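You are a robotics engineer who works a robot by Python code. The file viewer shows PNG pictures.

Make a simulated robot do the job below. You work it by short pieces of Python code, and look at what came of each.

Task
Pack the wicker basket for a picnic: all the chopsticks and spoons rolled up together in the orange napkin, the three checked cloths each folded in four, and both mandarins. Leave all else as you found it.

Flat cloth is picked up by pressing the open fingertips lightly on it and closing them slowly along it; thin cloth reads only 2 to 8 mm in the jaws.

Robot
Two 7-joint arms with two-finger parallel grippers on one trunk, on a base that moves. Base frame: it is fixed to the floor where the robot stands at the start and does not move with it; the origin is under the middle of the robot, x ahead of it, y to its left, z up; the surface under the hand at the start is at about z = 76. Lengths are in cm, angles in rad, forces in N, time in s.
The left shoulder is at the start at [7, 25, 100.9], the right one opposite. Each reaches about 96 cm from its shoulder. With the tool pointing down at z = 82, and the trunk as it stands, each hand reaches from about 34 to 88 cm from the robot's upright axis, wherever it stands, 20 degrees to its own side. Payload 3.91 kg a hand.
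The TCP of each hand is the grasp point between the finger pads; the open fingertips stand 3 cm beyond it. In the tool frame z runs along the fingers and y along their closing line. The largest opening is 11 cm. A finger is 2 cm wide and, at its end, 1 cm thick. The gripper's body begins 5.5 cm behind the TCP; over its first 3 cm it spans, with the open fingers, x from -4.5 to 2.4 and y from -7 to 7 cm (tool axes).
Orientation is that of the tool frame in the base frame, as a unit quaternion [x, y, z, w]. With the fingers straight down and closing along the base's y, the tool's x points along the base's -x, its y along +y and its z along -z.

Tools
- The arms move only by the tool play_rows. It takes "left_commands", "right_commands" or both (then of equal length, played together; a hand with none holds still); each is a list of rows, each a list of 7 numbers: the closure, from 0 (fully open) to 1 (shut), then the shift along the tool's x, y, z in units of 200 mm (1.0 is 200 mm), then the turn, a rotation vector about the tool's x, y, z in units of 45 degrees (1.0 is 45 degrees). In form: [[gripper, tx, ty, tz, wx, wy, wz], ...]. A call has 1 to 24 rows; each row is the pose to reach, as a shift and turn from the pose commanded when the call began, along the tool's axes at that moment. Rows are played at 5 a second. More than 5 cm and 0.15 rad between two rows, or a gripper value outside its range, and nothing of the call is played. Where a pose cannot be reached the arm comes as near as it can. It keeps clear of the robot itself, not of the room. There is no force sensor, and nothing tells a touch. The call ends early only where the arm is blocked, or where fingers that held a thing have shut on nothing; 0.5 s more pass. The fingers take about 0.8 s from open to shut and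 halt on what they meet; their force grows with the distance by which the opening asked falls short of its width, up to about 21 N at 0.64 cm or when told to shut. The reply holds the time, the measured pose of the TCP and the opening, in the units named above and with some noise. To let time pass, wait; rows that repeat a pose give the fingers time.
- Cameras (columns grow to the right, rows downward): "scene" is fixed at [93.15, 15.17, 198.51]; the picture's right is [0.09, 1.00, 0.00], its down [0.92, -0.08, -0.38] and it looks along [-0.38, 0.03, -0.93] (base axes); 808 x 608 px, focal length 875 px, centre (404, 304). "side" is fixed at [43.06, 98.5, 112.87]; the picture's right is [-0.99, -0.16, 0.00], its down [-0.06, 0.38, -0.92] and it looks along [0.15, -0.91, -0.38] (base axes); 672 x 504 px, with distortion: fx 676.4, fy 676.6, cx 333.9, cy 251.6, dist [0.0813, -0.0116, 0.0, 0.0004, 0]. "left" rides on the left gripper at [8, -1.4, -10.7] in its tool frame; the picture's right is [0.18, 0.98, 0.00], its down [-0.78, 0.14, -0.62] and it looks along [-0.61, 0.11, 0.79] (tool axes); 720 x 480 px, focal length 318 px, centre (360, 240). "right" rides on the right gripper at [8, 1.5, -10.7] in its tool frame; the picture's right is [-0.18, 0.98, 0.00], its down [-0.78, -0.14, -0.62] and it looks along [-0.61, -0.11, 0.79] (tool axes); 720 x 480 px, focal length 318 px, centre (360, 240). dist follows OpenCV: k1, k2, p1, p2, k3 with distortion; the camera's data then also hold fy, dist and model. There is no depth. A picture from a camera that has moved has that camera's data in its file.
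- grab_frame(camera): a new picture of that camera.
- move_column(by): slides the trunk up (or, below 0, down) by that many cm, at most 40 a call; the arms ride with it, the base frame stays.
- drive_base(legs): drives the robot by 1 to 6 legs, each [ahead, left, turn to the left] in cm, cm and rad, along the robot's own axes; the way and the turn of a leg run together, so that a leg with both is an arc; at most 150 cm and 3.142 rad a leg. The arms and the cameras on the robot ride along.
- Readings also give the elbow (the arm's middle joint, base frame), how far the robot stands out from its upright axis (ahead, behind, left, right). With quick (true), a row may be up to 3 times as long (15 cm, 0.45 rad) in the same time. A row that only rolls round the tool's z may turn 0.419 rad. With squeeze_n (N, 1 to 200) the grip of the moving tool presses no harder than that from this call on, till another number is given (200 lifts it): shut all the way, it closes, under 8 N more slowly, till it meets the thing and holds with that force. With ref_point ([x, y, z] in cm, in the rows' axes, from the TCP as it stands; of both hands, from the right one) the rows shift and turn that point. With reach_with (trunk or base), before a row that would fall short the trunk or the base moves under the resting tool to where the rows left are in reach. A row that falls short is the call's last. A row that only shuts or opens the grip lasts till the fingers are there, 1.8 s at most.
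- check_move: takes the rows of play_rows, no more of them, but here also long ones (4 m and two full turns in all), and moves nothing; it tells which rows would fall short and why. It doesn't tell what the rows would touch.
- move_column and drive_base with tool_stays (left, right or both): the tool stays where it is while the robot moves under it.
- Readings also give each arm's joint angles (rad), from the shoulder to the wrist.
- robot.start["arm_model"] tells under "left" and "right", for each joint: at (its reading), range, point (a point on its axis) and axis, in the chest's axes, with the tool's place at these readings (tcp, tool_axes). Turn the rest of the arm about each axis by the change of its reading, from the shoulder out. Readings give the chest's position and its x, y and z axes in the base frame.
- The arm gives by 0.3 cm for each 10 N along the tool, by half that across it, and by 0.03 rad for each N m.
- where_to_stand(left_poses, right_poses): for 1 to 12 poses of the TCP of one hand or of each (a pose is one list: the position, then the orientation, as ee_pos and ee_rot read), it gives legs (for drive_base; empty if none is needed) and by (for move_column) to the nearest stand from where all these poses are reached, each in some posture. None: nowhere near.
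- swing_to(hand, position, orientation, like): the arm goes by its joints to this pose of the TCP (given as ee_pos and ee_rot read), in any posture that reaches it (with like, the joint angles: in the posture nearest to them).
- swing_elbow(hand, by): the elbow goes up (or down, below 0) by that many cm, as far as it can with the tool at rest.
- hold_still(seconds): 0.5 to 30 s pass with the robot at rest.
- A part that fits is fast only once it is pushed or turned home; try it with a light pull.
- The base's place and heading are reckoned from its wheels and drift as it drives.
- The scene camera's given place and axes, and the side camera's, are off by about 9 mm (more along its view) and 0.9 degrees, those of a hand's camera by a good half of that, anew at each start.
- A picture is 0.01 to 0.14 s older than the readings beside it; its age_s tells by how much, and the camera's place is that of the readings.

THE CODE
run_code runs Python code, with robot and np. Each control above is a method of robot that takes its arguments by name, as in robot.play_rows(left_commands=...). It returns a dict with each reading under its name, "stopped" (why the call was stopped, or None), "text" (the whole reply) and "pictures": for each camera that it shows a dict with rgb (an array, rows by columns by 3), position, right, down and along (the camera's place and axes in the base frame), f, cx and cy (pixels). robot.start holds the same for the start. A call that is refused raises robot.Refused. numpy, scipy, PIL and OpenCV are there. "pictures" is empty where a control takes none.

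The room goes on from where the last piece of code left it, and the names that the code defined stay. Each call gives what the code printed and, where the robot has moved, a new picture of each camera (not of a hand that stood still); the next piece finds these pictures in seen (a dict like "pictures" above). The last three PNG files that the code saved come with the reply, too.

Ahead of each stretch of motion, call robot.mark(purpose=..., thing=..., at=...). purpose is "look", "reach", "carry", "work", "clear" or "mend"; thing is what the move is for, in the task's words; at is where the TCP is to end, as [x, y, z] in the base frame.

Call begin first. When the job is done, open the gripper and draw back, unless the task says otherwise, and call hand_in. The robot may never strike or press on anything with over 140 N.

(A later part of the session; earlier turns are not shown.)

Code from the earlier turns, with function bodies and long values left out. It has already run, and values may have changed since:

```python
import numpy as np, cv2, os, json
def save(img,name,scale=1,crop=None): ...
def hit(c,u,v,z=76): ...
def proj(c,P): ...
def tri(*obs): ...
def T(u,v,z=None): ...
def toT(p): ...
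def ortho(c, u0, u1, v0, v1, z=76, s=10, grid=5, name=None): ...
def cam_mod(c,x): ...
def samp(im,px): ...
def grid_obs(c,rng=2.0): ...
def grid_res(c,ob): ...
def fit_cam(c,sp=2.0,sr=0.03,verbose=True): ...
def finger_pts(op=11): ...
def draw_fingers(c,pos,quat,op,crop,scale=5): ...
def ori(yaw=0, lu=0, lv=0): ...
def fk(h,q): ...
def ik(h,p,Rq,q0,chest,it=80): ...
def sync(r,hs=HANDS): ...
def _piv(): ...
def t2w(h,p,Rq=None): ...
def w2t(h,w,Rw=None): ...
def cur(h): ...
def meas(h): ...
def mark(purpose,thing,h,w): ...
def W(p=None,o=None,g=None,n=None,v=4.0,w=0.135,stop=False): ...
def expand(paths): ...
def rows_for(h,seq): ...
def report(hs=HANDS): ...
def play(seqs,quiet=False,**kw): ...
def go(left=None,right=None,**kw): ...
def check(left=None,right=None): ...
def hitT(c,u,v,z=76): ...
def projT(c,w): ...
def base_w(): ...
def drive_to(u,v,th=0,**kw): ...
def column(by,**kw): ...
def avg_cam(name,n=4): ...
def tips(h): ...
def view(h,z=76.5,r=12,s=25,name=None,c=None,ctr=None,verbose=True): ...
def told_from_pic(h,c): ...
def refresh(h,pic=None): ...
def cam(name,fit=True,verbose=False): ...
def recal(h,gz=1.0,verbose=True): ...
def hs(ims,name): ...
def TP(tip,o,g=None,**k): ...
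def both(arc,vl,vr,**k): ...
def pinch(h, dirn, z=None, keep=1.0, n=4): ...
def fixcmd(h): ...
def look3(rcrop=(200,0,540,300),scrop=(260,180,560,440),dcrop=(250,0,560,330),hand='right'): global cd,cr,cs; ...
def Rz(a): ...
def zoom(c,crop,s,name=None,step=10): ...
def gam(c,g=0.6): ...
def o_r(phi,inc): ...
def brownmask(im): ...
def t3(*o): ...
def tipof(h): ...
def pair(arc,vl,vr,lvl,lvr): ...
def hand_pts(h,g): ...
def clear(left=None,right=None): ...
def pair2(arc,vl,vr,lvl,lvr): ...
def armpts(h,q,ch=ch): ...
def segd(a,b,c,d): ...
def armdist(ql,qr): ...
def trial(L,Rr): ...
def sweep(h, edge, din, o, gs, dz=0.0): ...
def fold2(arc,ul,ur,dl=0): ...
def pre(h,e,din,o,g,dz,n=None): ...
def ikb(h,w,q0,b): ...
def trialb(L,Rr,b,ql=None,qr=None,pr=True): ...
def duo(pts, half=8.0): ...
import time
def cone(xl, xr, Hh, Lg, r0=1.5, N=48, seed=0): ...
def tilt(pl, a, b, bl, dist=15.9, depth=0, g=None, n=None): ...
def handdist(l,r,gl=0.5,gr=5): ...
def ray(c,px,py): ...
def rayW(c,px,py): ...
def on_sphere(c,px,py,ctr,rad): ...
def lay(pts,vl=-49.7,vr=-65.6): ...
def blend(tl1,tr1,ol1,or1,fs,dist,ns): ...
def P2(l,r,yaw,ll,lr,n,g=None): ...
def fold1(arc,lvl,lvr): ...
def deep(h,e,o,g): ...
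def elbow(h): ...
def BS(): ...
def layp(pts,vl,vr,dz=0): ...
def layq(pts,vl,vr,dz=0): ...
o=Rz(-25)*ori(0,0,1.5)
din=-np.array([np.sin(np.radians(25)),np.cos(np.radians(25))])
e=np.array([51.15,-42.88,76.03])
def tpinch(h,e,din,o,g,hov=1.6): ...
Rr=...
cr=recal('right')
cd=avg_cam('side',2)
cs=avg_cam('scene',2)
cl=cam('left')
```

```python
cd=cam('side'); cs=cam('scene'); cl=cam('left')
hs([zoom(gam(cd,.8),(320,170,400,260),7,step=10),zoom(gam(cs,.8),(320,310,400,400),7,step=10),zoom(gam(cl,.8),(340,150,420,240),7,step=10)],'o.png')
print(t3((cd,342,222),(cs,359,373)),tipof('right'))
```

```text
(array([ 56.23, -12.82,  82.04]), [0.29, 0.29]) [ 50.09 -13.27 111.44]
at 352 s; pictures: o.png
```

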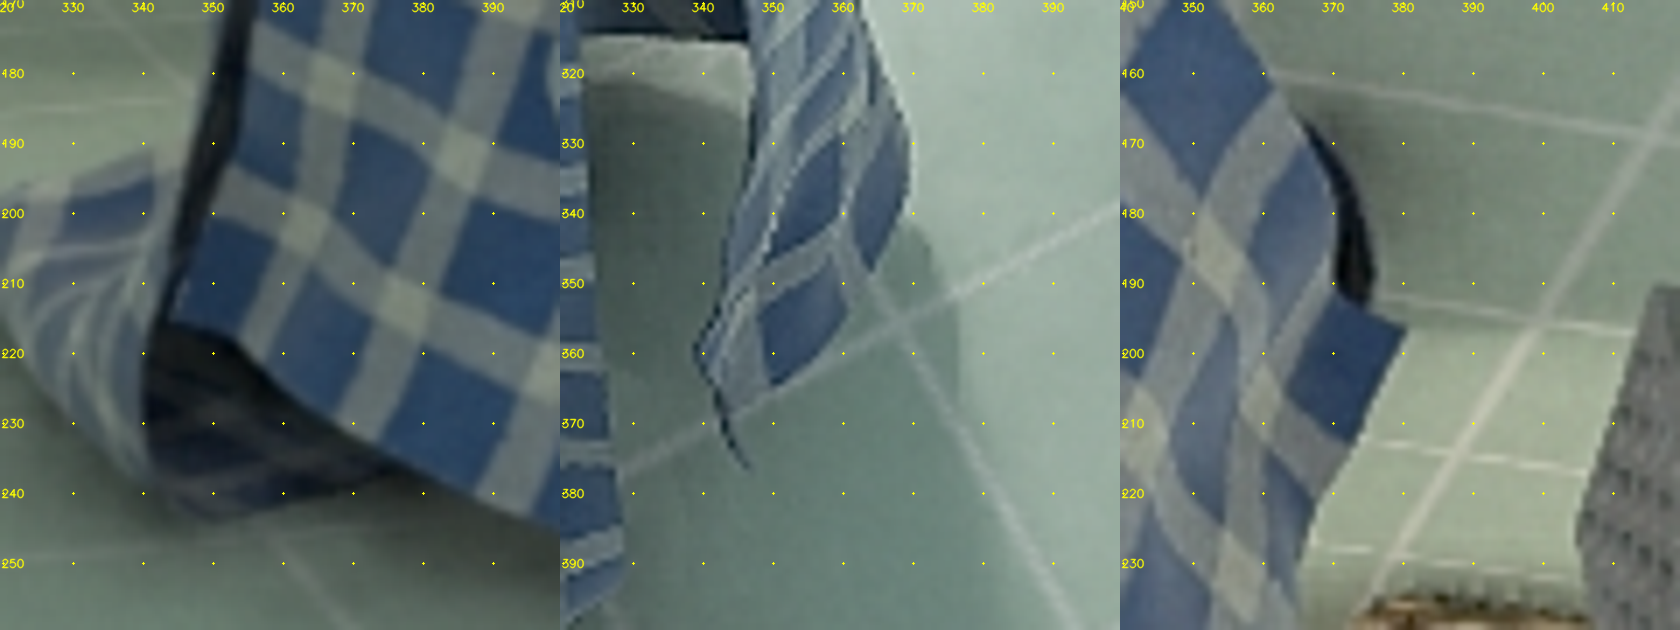

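```python
def o_l(phi,inc): return Rz(phi)*ori(0,-(90-inc))   # pointing to azimuth phi, camera underneath
og=o_l(195,45); print(og.apply([0,0,1]),og.apply([1,0,0]))
G=np.array([53.5,-13.7,82.7])
L=[TP([58,-1,91.5],o_l(245,52),4.0),TP([60.5,-8,89.5],o_l(212,47),4.0),TP(G-og.apply([0,0,7.0]),og,4.0)]
check(L,None); clear(L,None); trialb(L,[W(*cur('right'))]*3,BS())
mark('reach','blue checked cloth','left',G-og.apply([0,0,3]))
r=go(L,None); time.sleep(1.5)
cl=recal('left'); cd=cam('side'); cs=cam('scene'); cl=cam('left')
hs([zoom(gam(cs,.8),(310,300,410,400),6,step=10),zoom(gam(cl,.8),(260,50,460,250),3,step=20)],'o.png'); zoom(gam(cd,.8),(290,140,440,270),5,'a.png',step=10);
```

```text
[-0.68 -0.18 -0.71] [ 0.68  0.18 -0.71]
12 rows: every row is in reach
left tips over table 10.9 body 14.3 mandarin 13.5 basket 26.5
   [59.  1. 94.] eL 0.0 eR 0.0 d 26.3 q2,q4 L [0.84 1.69] R [-0.09  1.55] elb [ 37.  37. 106.] [ 37. -37. 141.]
   [62. -7. 92.] eL 0.0 eR 0.0 d 26.5 q2,q4 L [0.48 1.27] R [-0.09  1.55] elb [ 46.  25. 106.] [ 37. -37. 141.]
   [ 60. -12.  90.] eL 0.0 eR 0.0 d 23.4 q2,q4 L [0.31 1.18] R [-0.09  1.55] elb [ 48.  18. 107.] [ 37. -37. 141.]
t 355.2 rows 12
left at [ 60.47 -11.85  89.73] err [ 0.14  0.02 -0.04] rot err 0.004 open 4.03 q [ 1.53  0.31 -1.76  1.18  2.31 -1.73 -2.02]
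n 140 med 0.07 dpos(T) [ 0.13 -0.41 -0.14] drot deg [ 0.58  0.41 -0.53]
left tcp by grid [ 60.52 -12.23  89.64] minus believed [ 0.07 -0.29 -0.11]
at 356 s; pictures: scene, left, side, o.png, a.png
```

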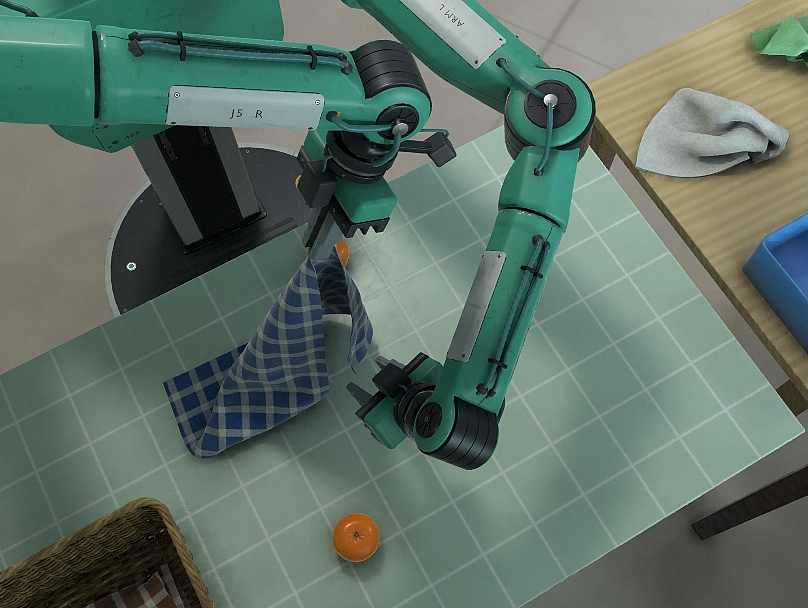

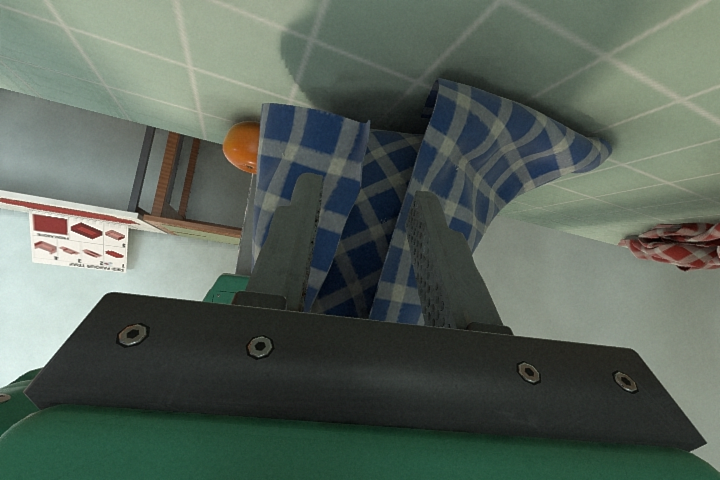

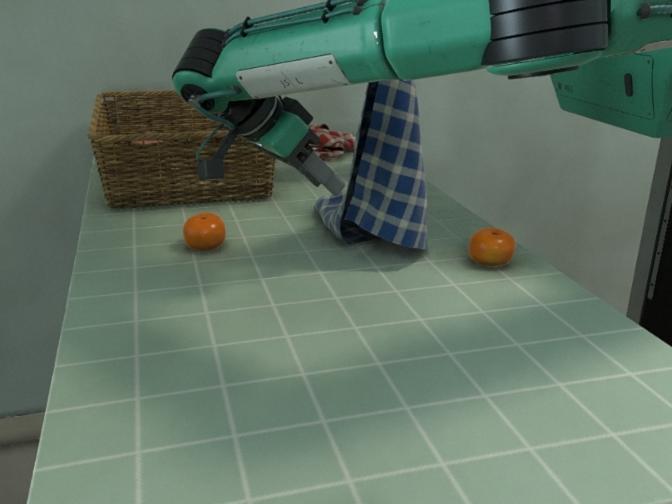

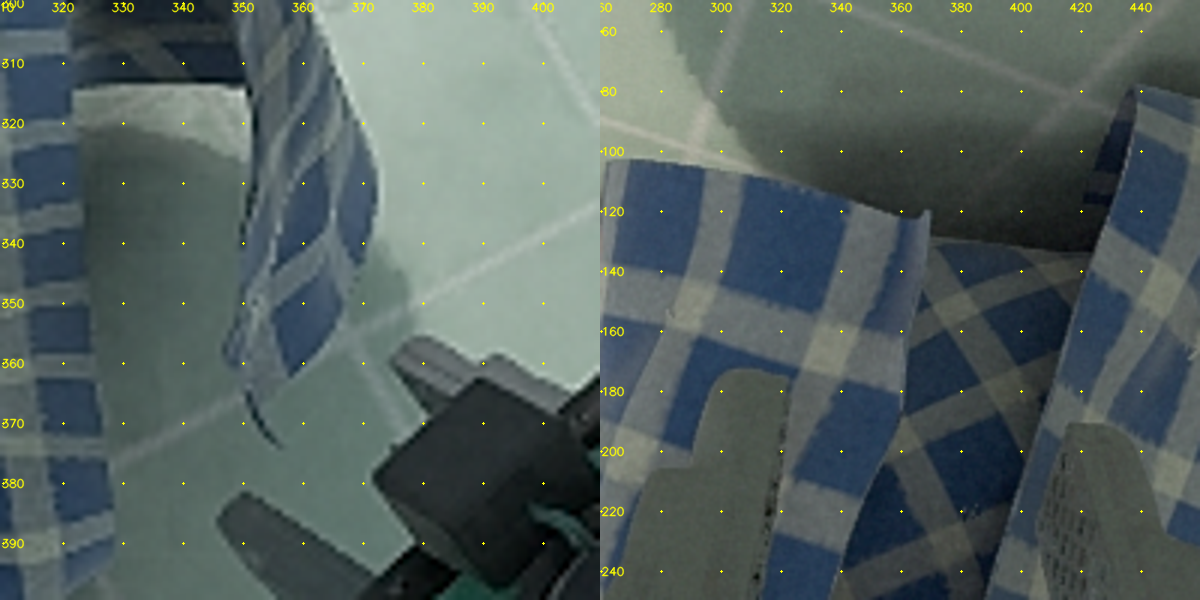

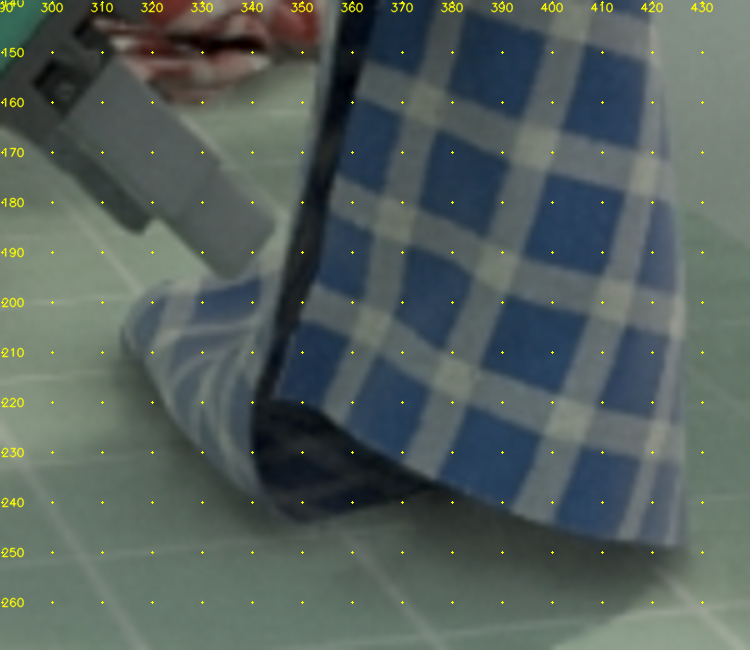

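```python
import inspect
for h in ['left','right']:
    print(h, cur(h), tipof(h))
```

```text
left (array([ 60.4 , -12.16,  89.66]), Rotation.from_matrix(array([[ 0.68,  0.26, -0.68],
                            [ 0.18, -0.97, -0.18],
                            [-0.71,  0.  , -0.71]]))) [ 58.36 -12.71  87.54]
right (array([ 49.91, -11.86, 114.09]), Rotation.from_matrix(array([[ 0.03,  1.  ,  0.06],
                            [ 0.88,  0.  , -0.47],
                            [-0.47,  0.07, -0.88]]))) [ 50.09 -13.27 111.44]
at 356 s; pictures: none, as the robot has not moved
```

```python
cs=avg_cam('scene'); cd=avg_cam('side'); cl=avg_cam('left',2); cr=avg_cam('right',2)
a=zoom(cs,(300,300,420,420),6); b=zoom(cd,(290,150,410,270),6)
hs([a,b],'a.png')
save(cl['rgb'],'b.png',2)
hs([cs['rgb'],cd['rgb']],'c.png')
print(t3((cs,355.5,374),(cd,343.5,219.5),(cl,369,120)))
print(t3((cs,355.5,374),(cl,369,120)))
print(t3((cd,343.5,219.5),(cl,369,120)))
print(t3((cd,343.5,219.5),(cs,355.5,374)))
report()
```

```text
(array([ 56.01, -13.24,  82.2 ]), [0.14, 0.16, 0.07])
(array([ 55.84, -13.25,  82.12]), [0.01, 0.01])
(array([ 56.2 , -13.11,  82.27]), [0.05, 0.05])
(array([ 56.02, -13.3 ,  82.18]), [0.15, 0.15])
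left at [ 60.52 -12.23  89.64] err [ 0.11 -0.08 -0.02] rot err 0.004 open 4.03 q [ 1.53  0.31 -1.76  1.18  2.31 -1.73 -2.02]
right at [ 49.87 -11.88 113.96] err [-0.03 -0.02 -0.12] rot err 0.004 open 0.86 q [ 2.43 -0.11 -2.04  1.56  2.31 -1.66  2.88]
at 356 s; pictures: a.png, b.png, c.png
```

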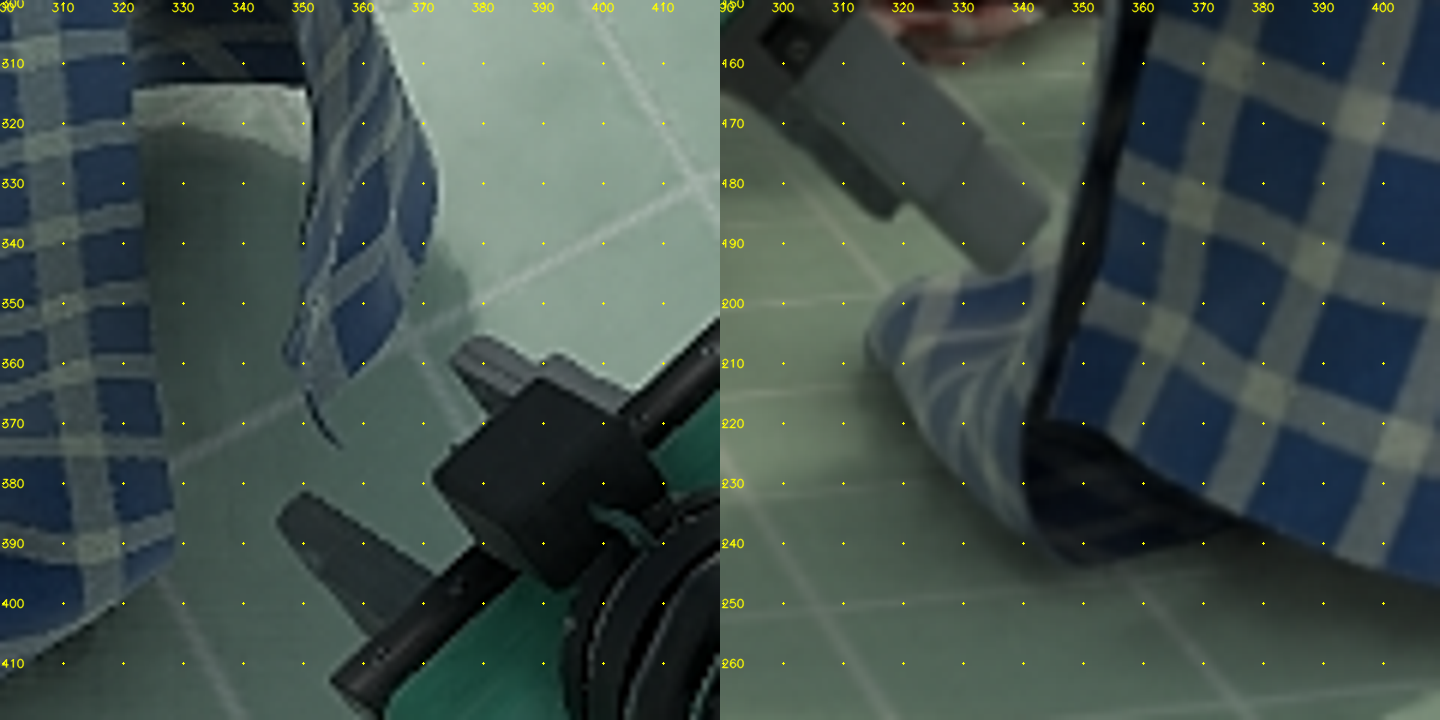

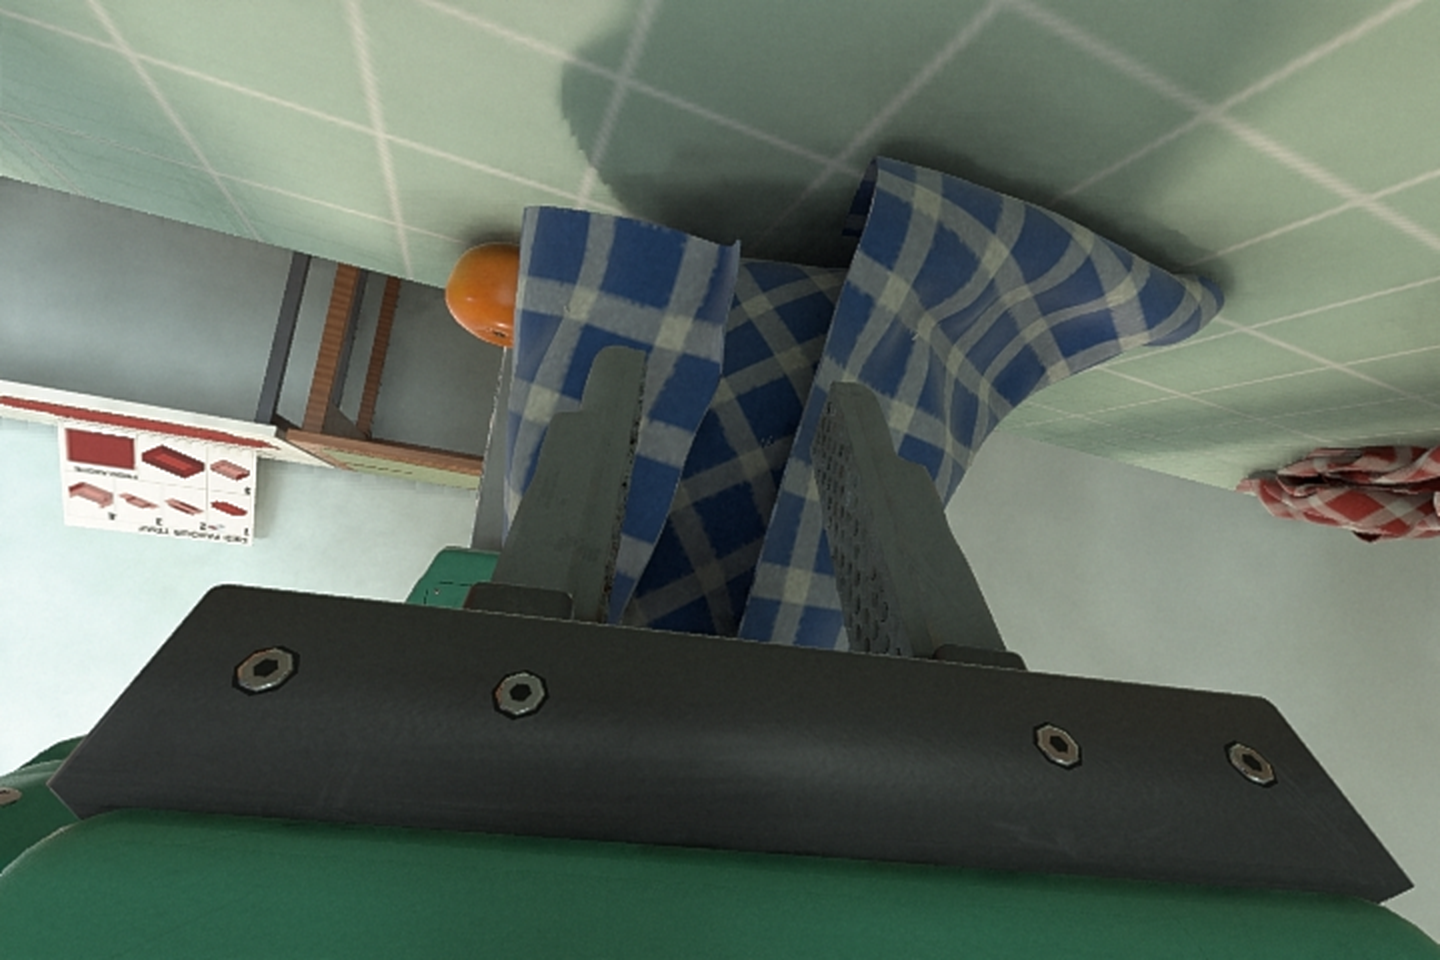

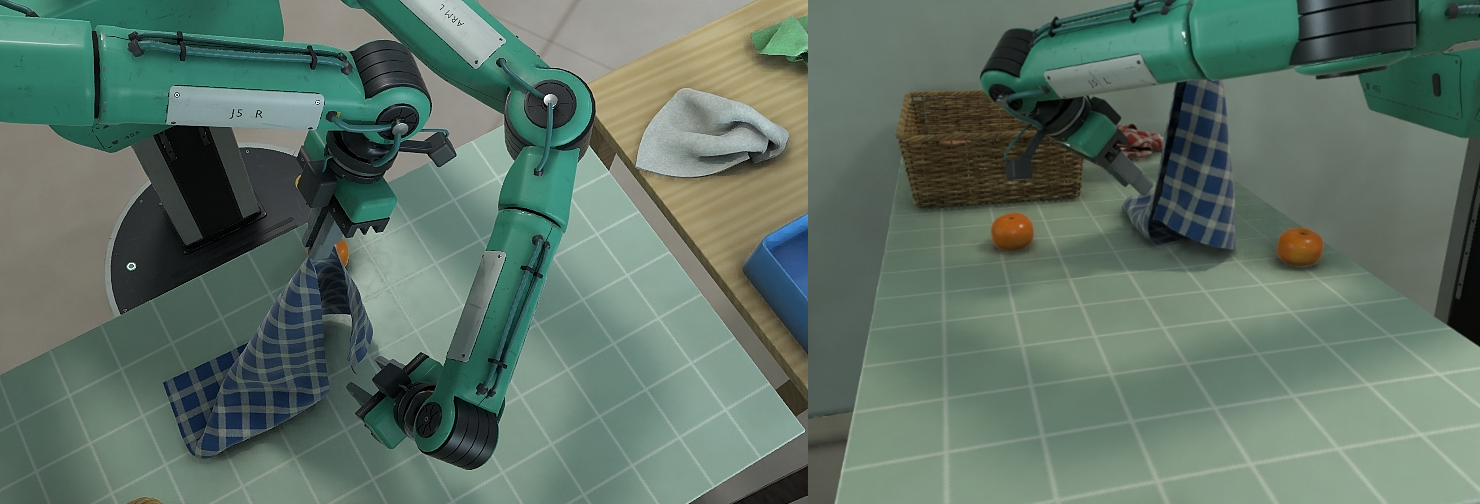

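```python
C4=np.array([56.0,-13.25,82.2])
for nm,o in [('x1',((cs,353.5,352),(cd,353,204),(cl,344,167.5))),('x2',((cs,365,341),(cd,369,208),(cl,292,150)))]:
    print(nm,t3(*o),t3(o[0],o[2]),t3(o[1],o[2]))
a=zoom(cs,(335,315,385,385),12,step=5); b=zoom(cd,(335,175,395,245),12,step=5)
hs([a,b],'a.png')
zoom(cl,(250,90,400,240),6,'b.png')
```

```text
x1 (array([ 54.45, -12.48,  84.77]), [0.69, 0.63, 0.09]) (array([ 53.8 , -12.49,  84.57]), [0.27, 0.27]) (array([ 55.07, -12.37,  84.8 ]), [0.15, 0.15])
x2 (array([53.33, -9.9 , 84.44]), [0.36, 0.36, 0.48]) (array([52.75, -9.82, 83.81]), [0.19, 0.19]) (array([53.79, -9.56, 84.57]), [0.29, 0.29])
at 356 s; pictures: a.png, b.png
```

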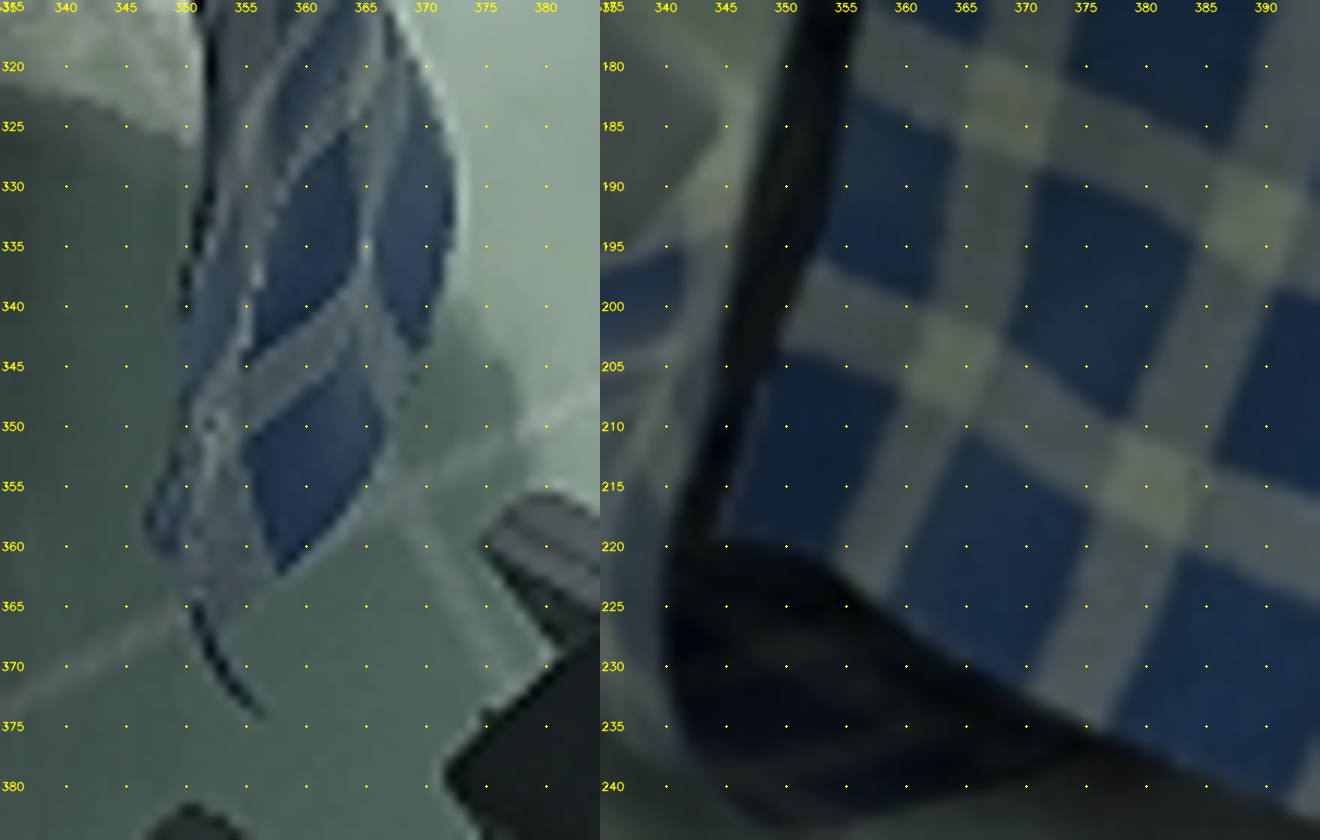

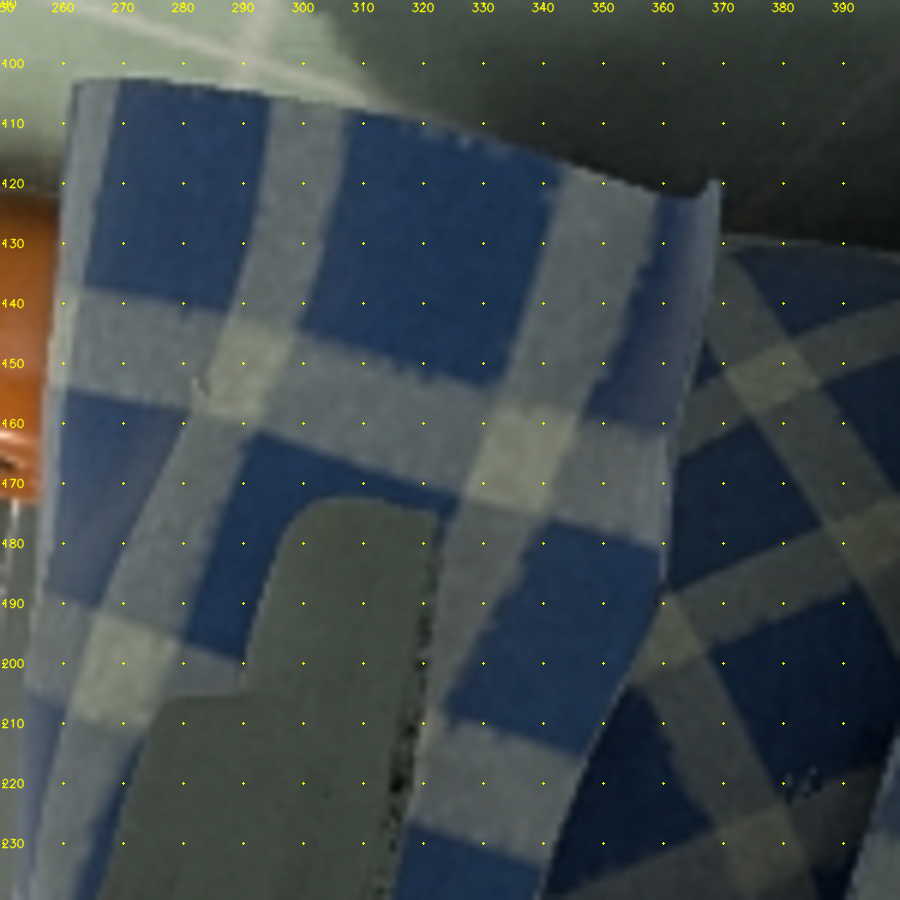

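```python
for nm,o in [('x1',((cs,352,351),(cd,363.5,205),(cl,337,166))),('x2',((cs,365,337),(cd,380,215),(cl,290.5,151))),('e1',((cs,354,364),(cd,356,223),(cl,350,119))),('e2',((cs,368,346),(cd,373.5,235),(cl,301,106.5))),('s1',((cs,347.5,359),(cd,351,200),(cl,360.5,171)))]:
    print(nm,t3(*o),t3(o[0],o[2]),t3(o[1],o[2]))
og=o_l(195,45); print(og.apply(np.eye(3)))
```

```text
x1 (array([ 53.49, -12.37,  84.4 ]), [0.09, 0.08, 0.02]) (array([ 53.4 , -12.37,  84.37]), [0.04, 0.04]) (array([ 53.57, -12.37,  84.4 ]), [0.02, 0.02])
x2 (array([52.14, -9.65, 83.68]), [0.1, 0.07, 0.04]) (array([52.24, -9.66, 83.73]), [0.05, 0.05]) (array([52.08, -9.63, 83.69]), [0.01, 0.01])
e1 (array([ 54.41, -12.64,  81.68]), [0.11, 0.11, 0.12]) (array([ 54.23, -12.64,  81.52]), [0.06, 0.06]) (array([ 54.57, -12.48,  81.75]), [0.02, 0.02])
e2 (array([52.79, -9.69, 80.91]), [0.12, 0.13, 0.07]) (array([52.71, -9.69, 80.94]), [0.06, 0.06]) (array([52.85, -9.72, 80.9 ]), [0.08, 0.08])
s1 (array([ 54.67, -13.55,  84.86]), [0.39, 0.35, 0.1]) (array([ 54.26, -13.56,  84.65]), [0.13, 0.13]) (array([ 55.08, -13.4 ,  84.91]), [0.01, 0.01])
[[ 0.68  0.18 -0.71]
 [ 0.26 -0.97  0.  ]
 [-0.68 -0.18 -0.71]]
at 356 s; pictures: none, as the robot has not moved
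```

```python
og2=o_l(180,45); G=np.array([53.2,-12.3,82.7]); zt=og2.apply([0,0,1.])
L=[TP(G-4.0*zt,og2,4.6,n=3),TP(G,og2,4.6,n=3),TP(G,og2,0,n=4)]
rr=cur('right'); trialb(L,[W(rr[0],rr[1])]*3,BS())
print(check(L))
```

```text
[ 58. -12.  88.] eL 0.0 eR 0.0 d 21.9 q2,q4 L [0.26 1.19] R [-0.09  1.54] elb [ 49.  16. 107.] [ 37. -37. 141.]
   [ 55. -12.  85.] eL 0.0 eR 0.0 d 23.3 q2,q4 L [0.29 1.29] R [-0.09  1.54] elb [ 48.  18. 105.] [ 37. -37. 141.]
   [ 55. -12.  85.] eL 0.0 eR 0.0 d 23.3 q2,q4 L [0.29 1.29] R [-0.09  1.54] elb [ 48.  18. 105.] [ 37. -37. 141.]
10 rows: every row is in reach
None
at 356 s; pictures: scene, side
```

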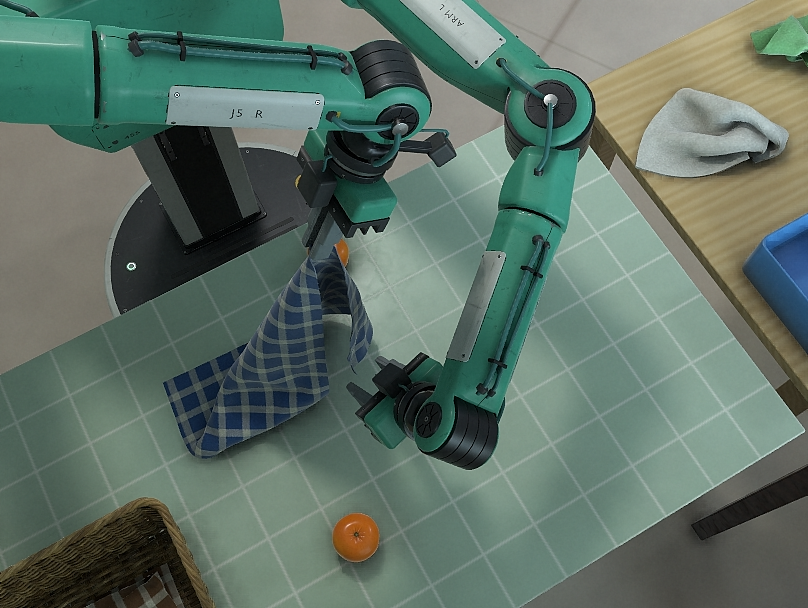

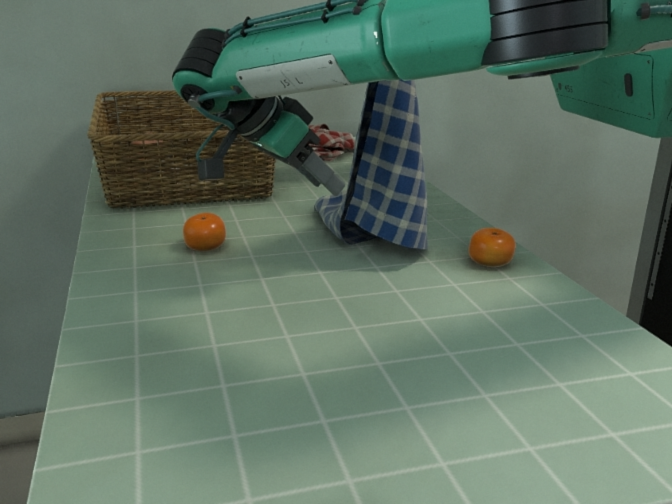

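```python
mark('reach','blue checked cloth','left',L[1]['p'])
r=go(L[:2]); report()
cs=avg_cam('scene'); cd=avg_cam('side'); cl=avg_cam('left',2)
a=zoom(cs,(300,300,420,420),6); b=zoom(cd,(290,150,410,270),6)
hs([a,b],'a.png'); save(cl['rgb'],'b.png',2)
```

```text
t 357.1 rows 6
left at [ 55.41 -12.17  84.79] err [ 0.09  0.13 -0.04] rot err 0.004 open 4.42 q [ 1.49  0.29 -1.8   1.3   2.21 -1.74 -2.16]
left at [ 55.41 -12.17  84.79] err [ 0.09  0.13 -0.04] rot err 0.004 open 4.42 q [ 1.49  0.29 -1.8   1.3   2.21 -1.74 -2.16]
right at [ 49.98 -11.8  113.87] err [ 0.08  0.06 -0.21] rot err 0.005 open 0.86 q [ 2.43 -0.11 -2.04  1.55  2.31 -1.66  2.88]
at 357 s; pictures: scene, left, side, a.png, b.png
```

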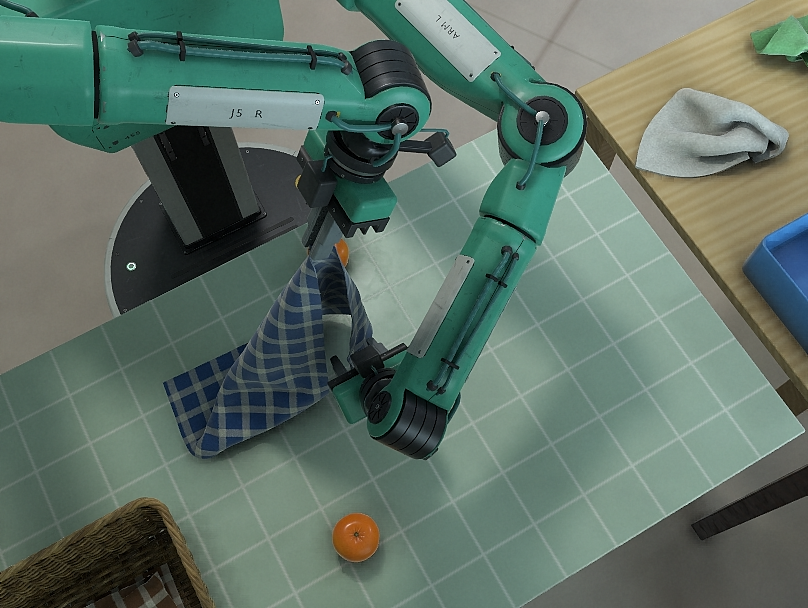

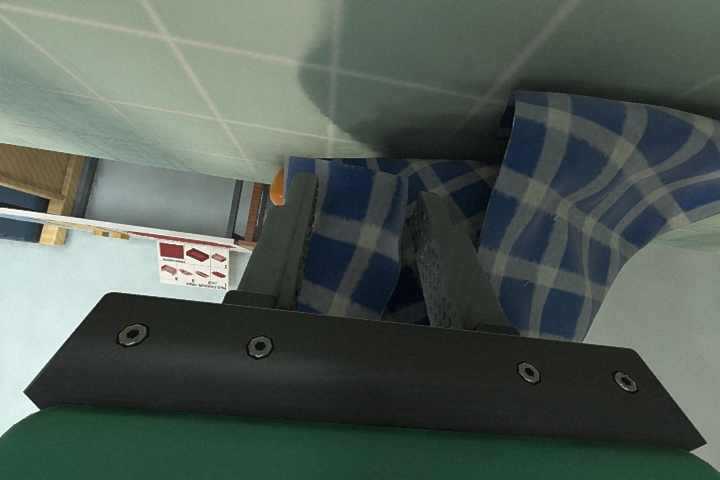

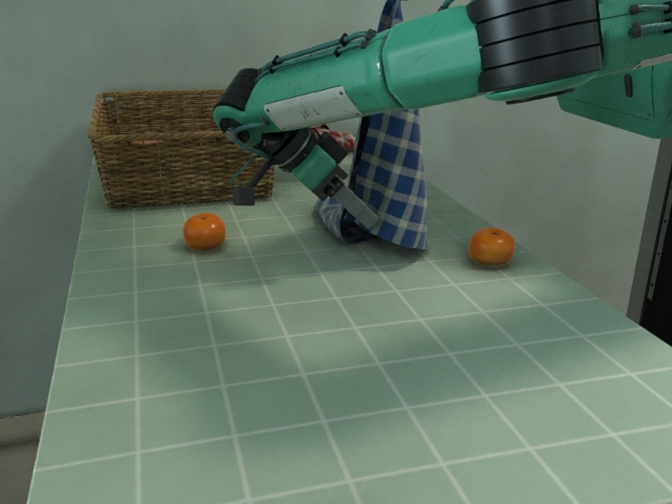

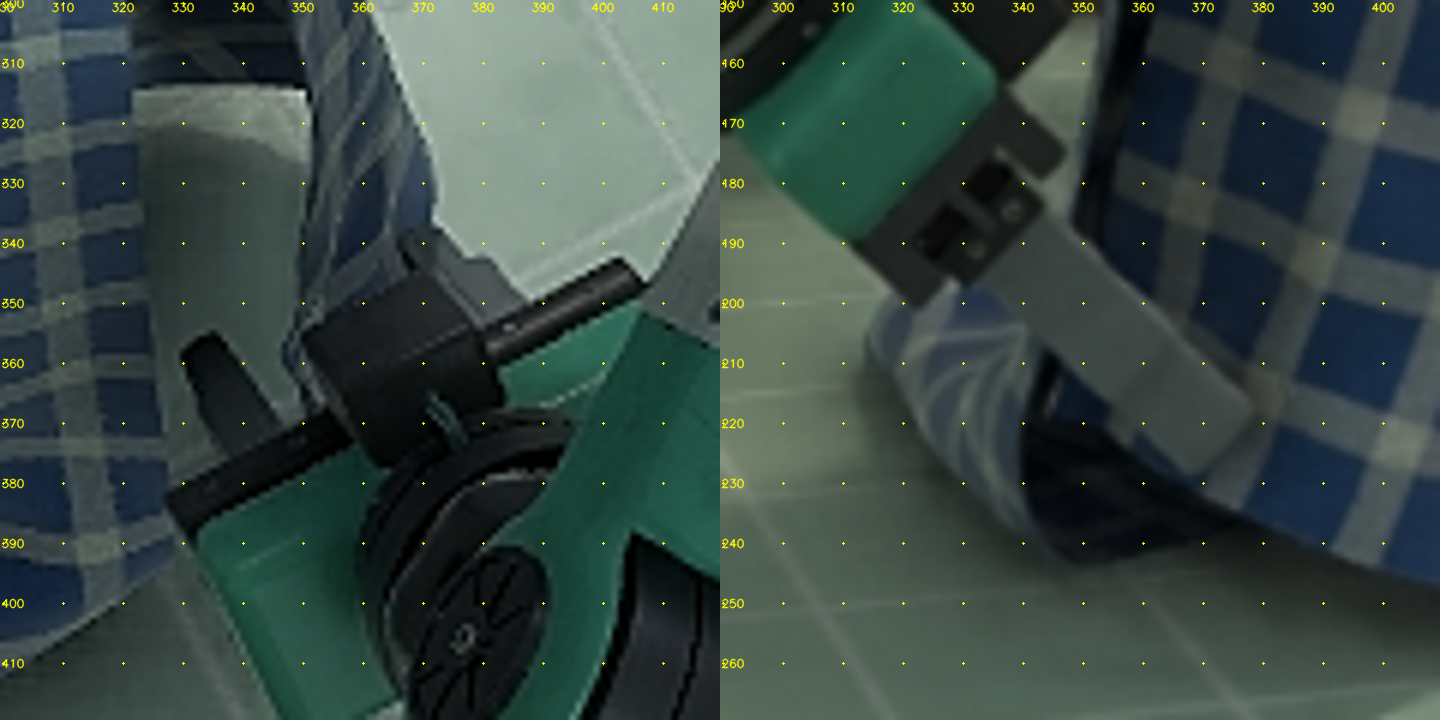

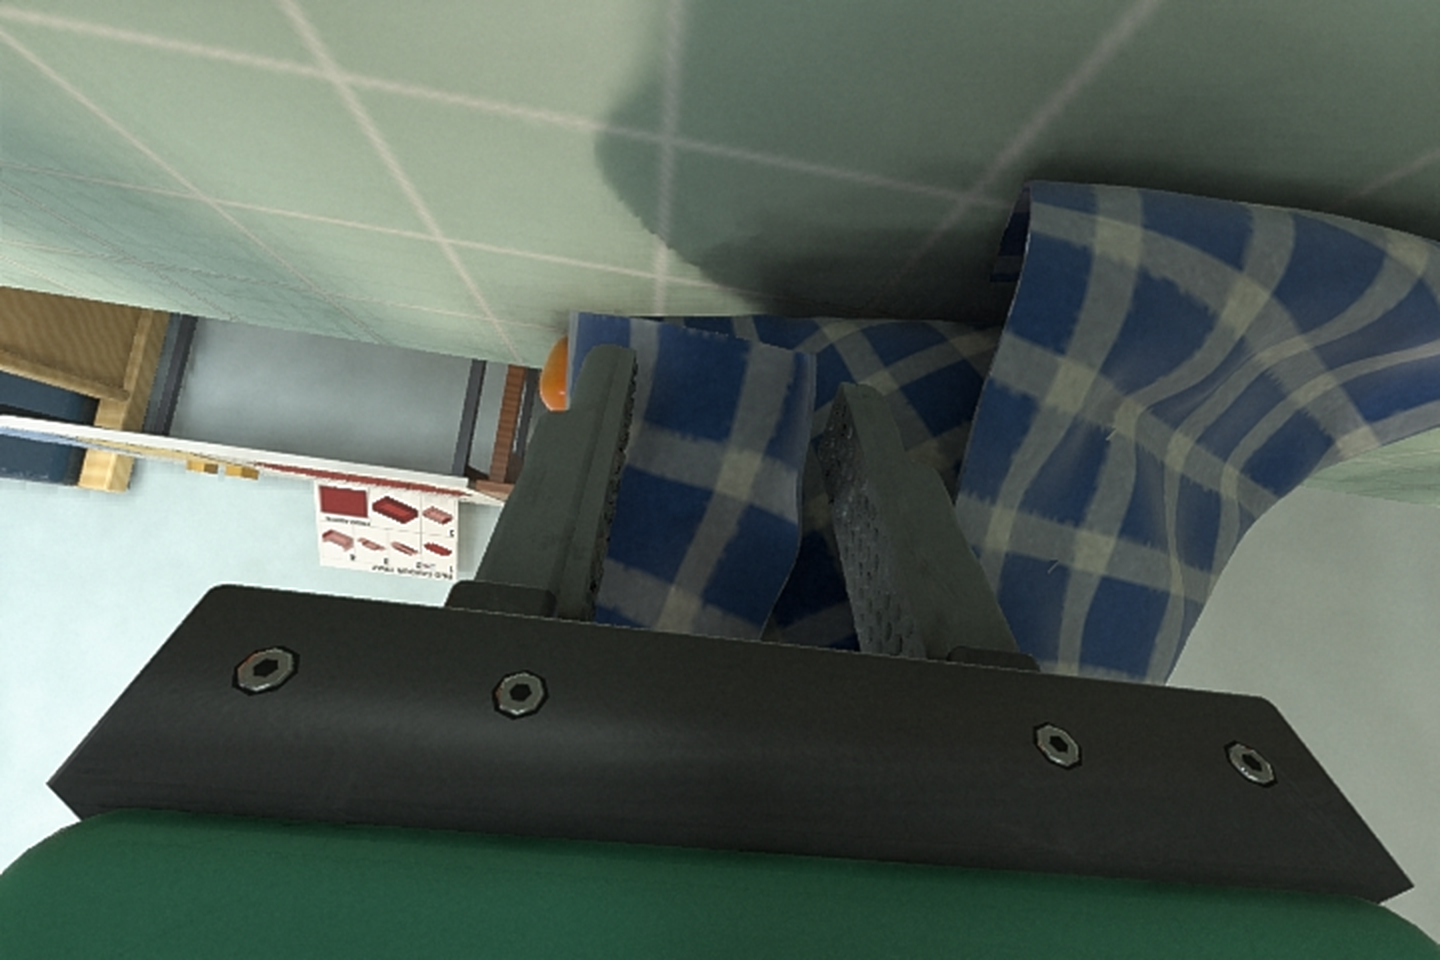

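```python
G2=G+np.array([0,0.6,0])
mark('reach','blue checked cloth','left',TP(G2,og2)['p'])
r=go([TP(G2,og2,0,n=5),TP(G2,og2,0,n=1)]); report()
cs=avg_cam('scene'); cd=avg_cam('side'); cl=avg_cam('left',2)
a=zoom(cs,(300,300,420,420),6); b=zoom(cd,(290,150,410,270),6)
hs([a,b],'a.png'); save(cl['rgb'],'b.png',2)
```

```text
t 358.4 rows 6
left at [ 55.43 -11.63  84.72] err [ 0.11  0.07 -0.11] rot err 0.007 open 0.2 q [ 1.48  0.3  -1.8   1.31  2.21 -1.74 -2.16]
left at [ 55.43 -11.63  84.72] err [ 0.11  0.07 -0.11] rot err 0.007 open 0.2 q [ 1.48  0.3  -1.8   1.31  2.21 -1.74 -2.16]
right at [ 49.98 -11.8  113.86] err [ 0.08  0.06 -0.22] rot err 0.004 open 0.86 q [ 2.43 -0.11 -2.04  1.55  2.31 -1.66  2.88]
at 358 s; pictures: scene, left, side, a.png, b.png
```

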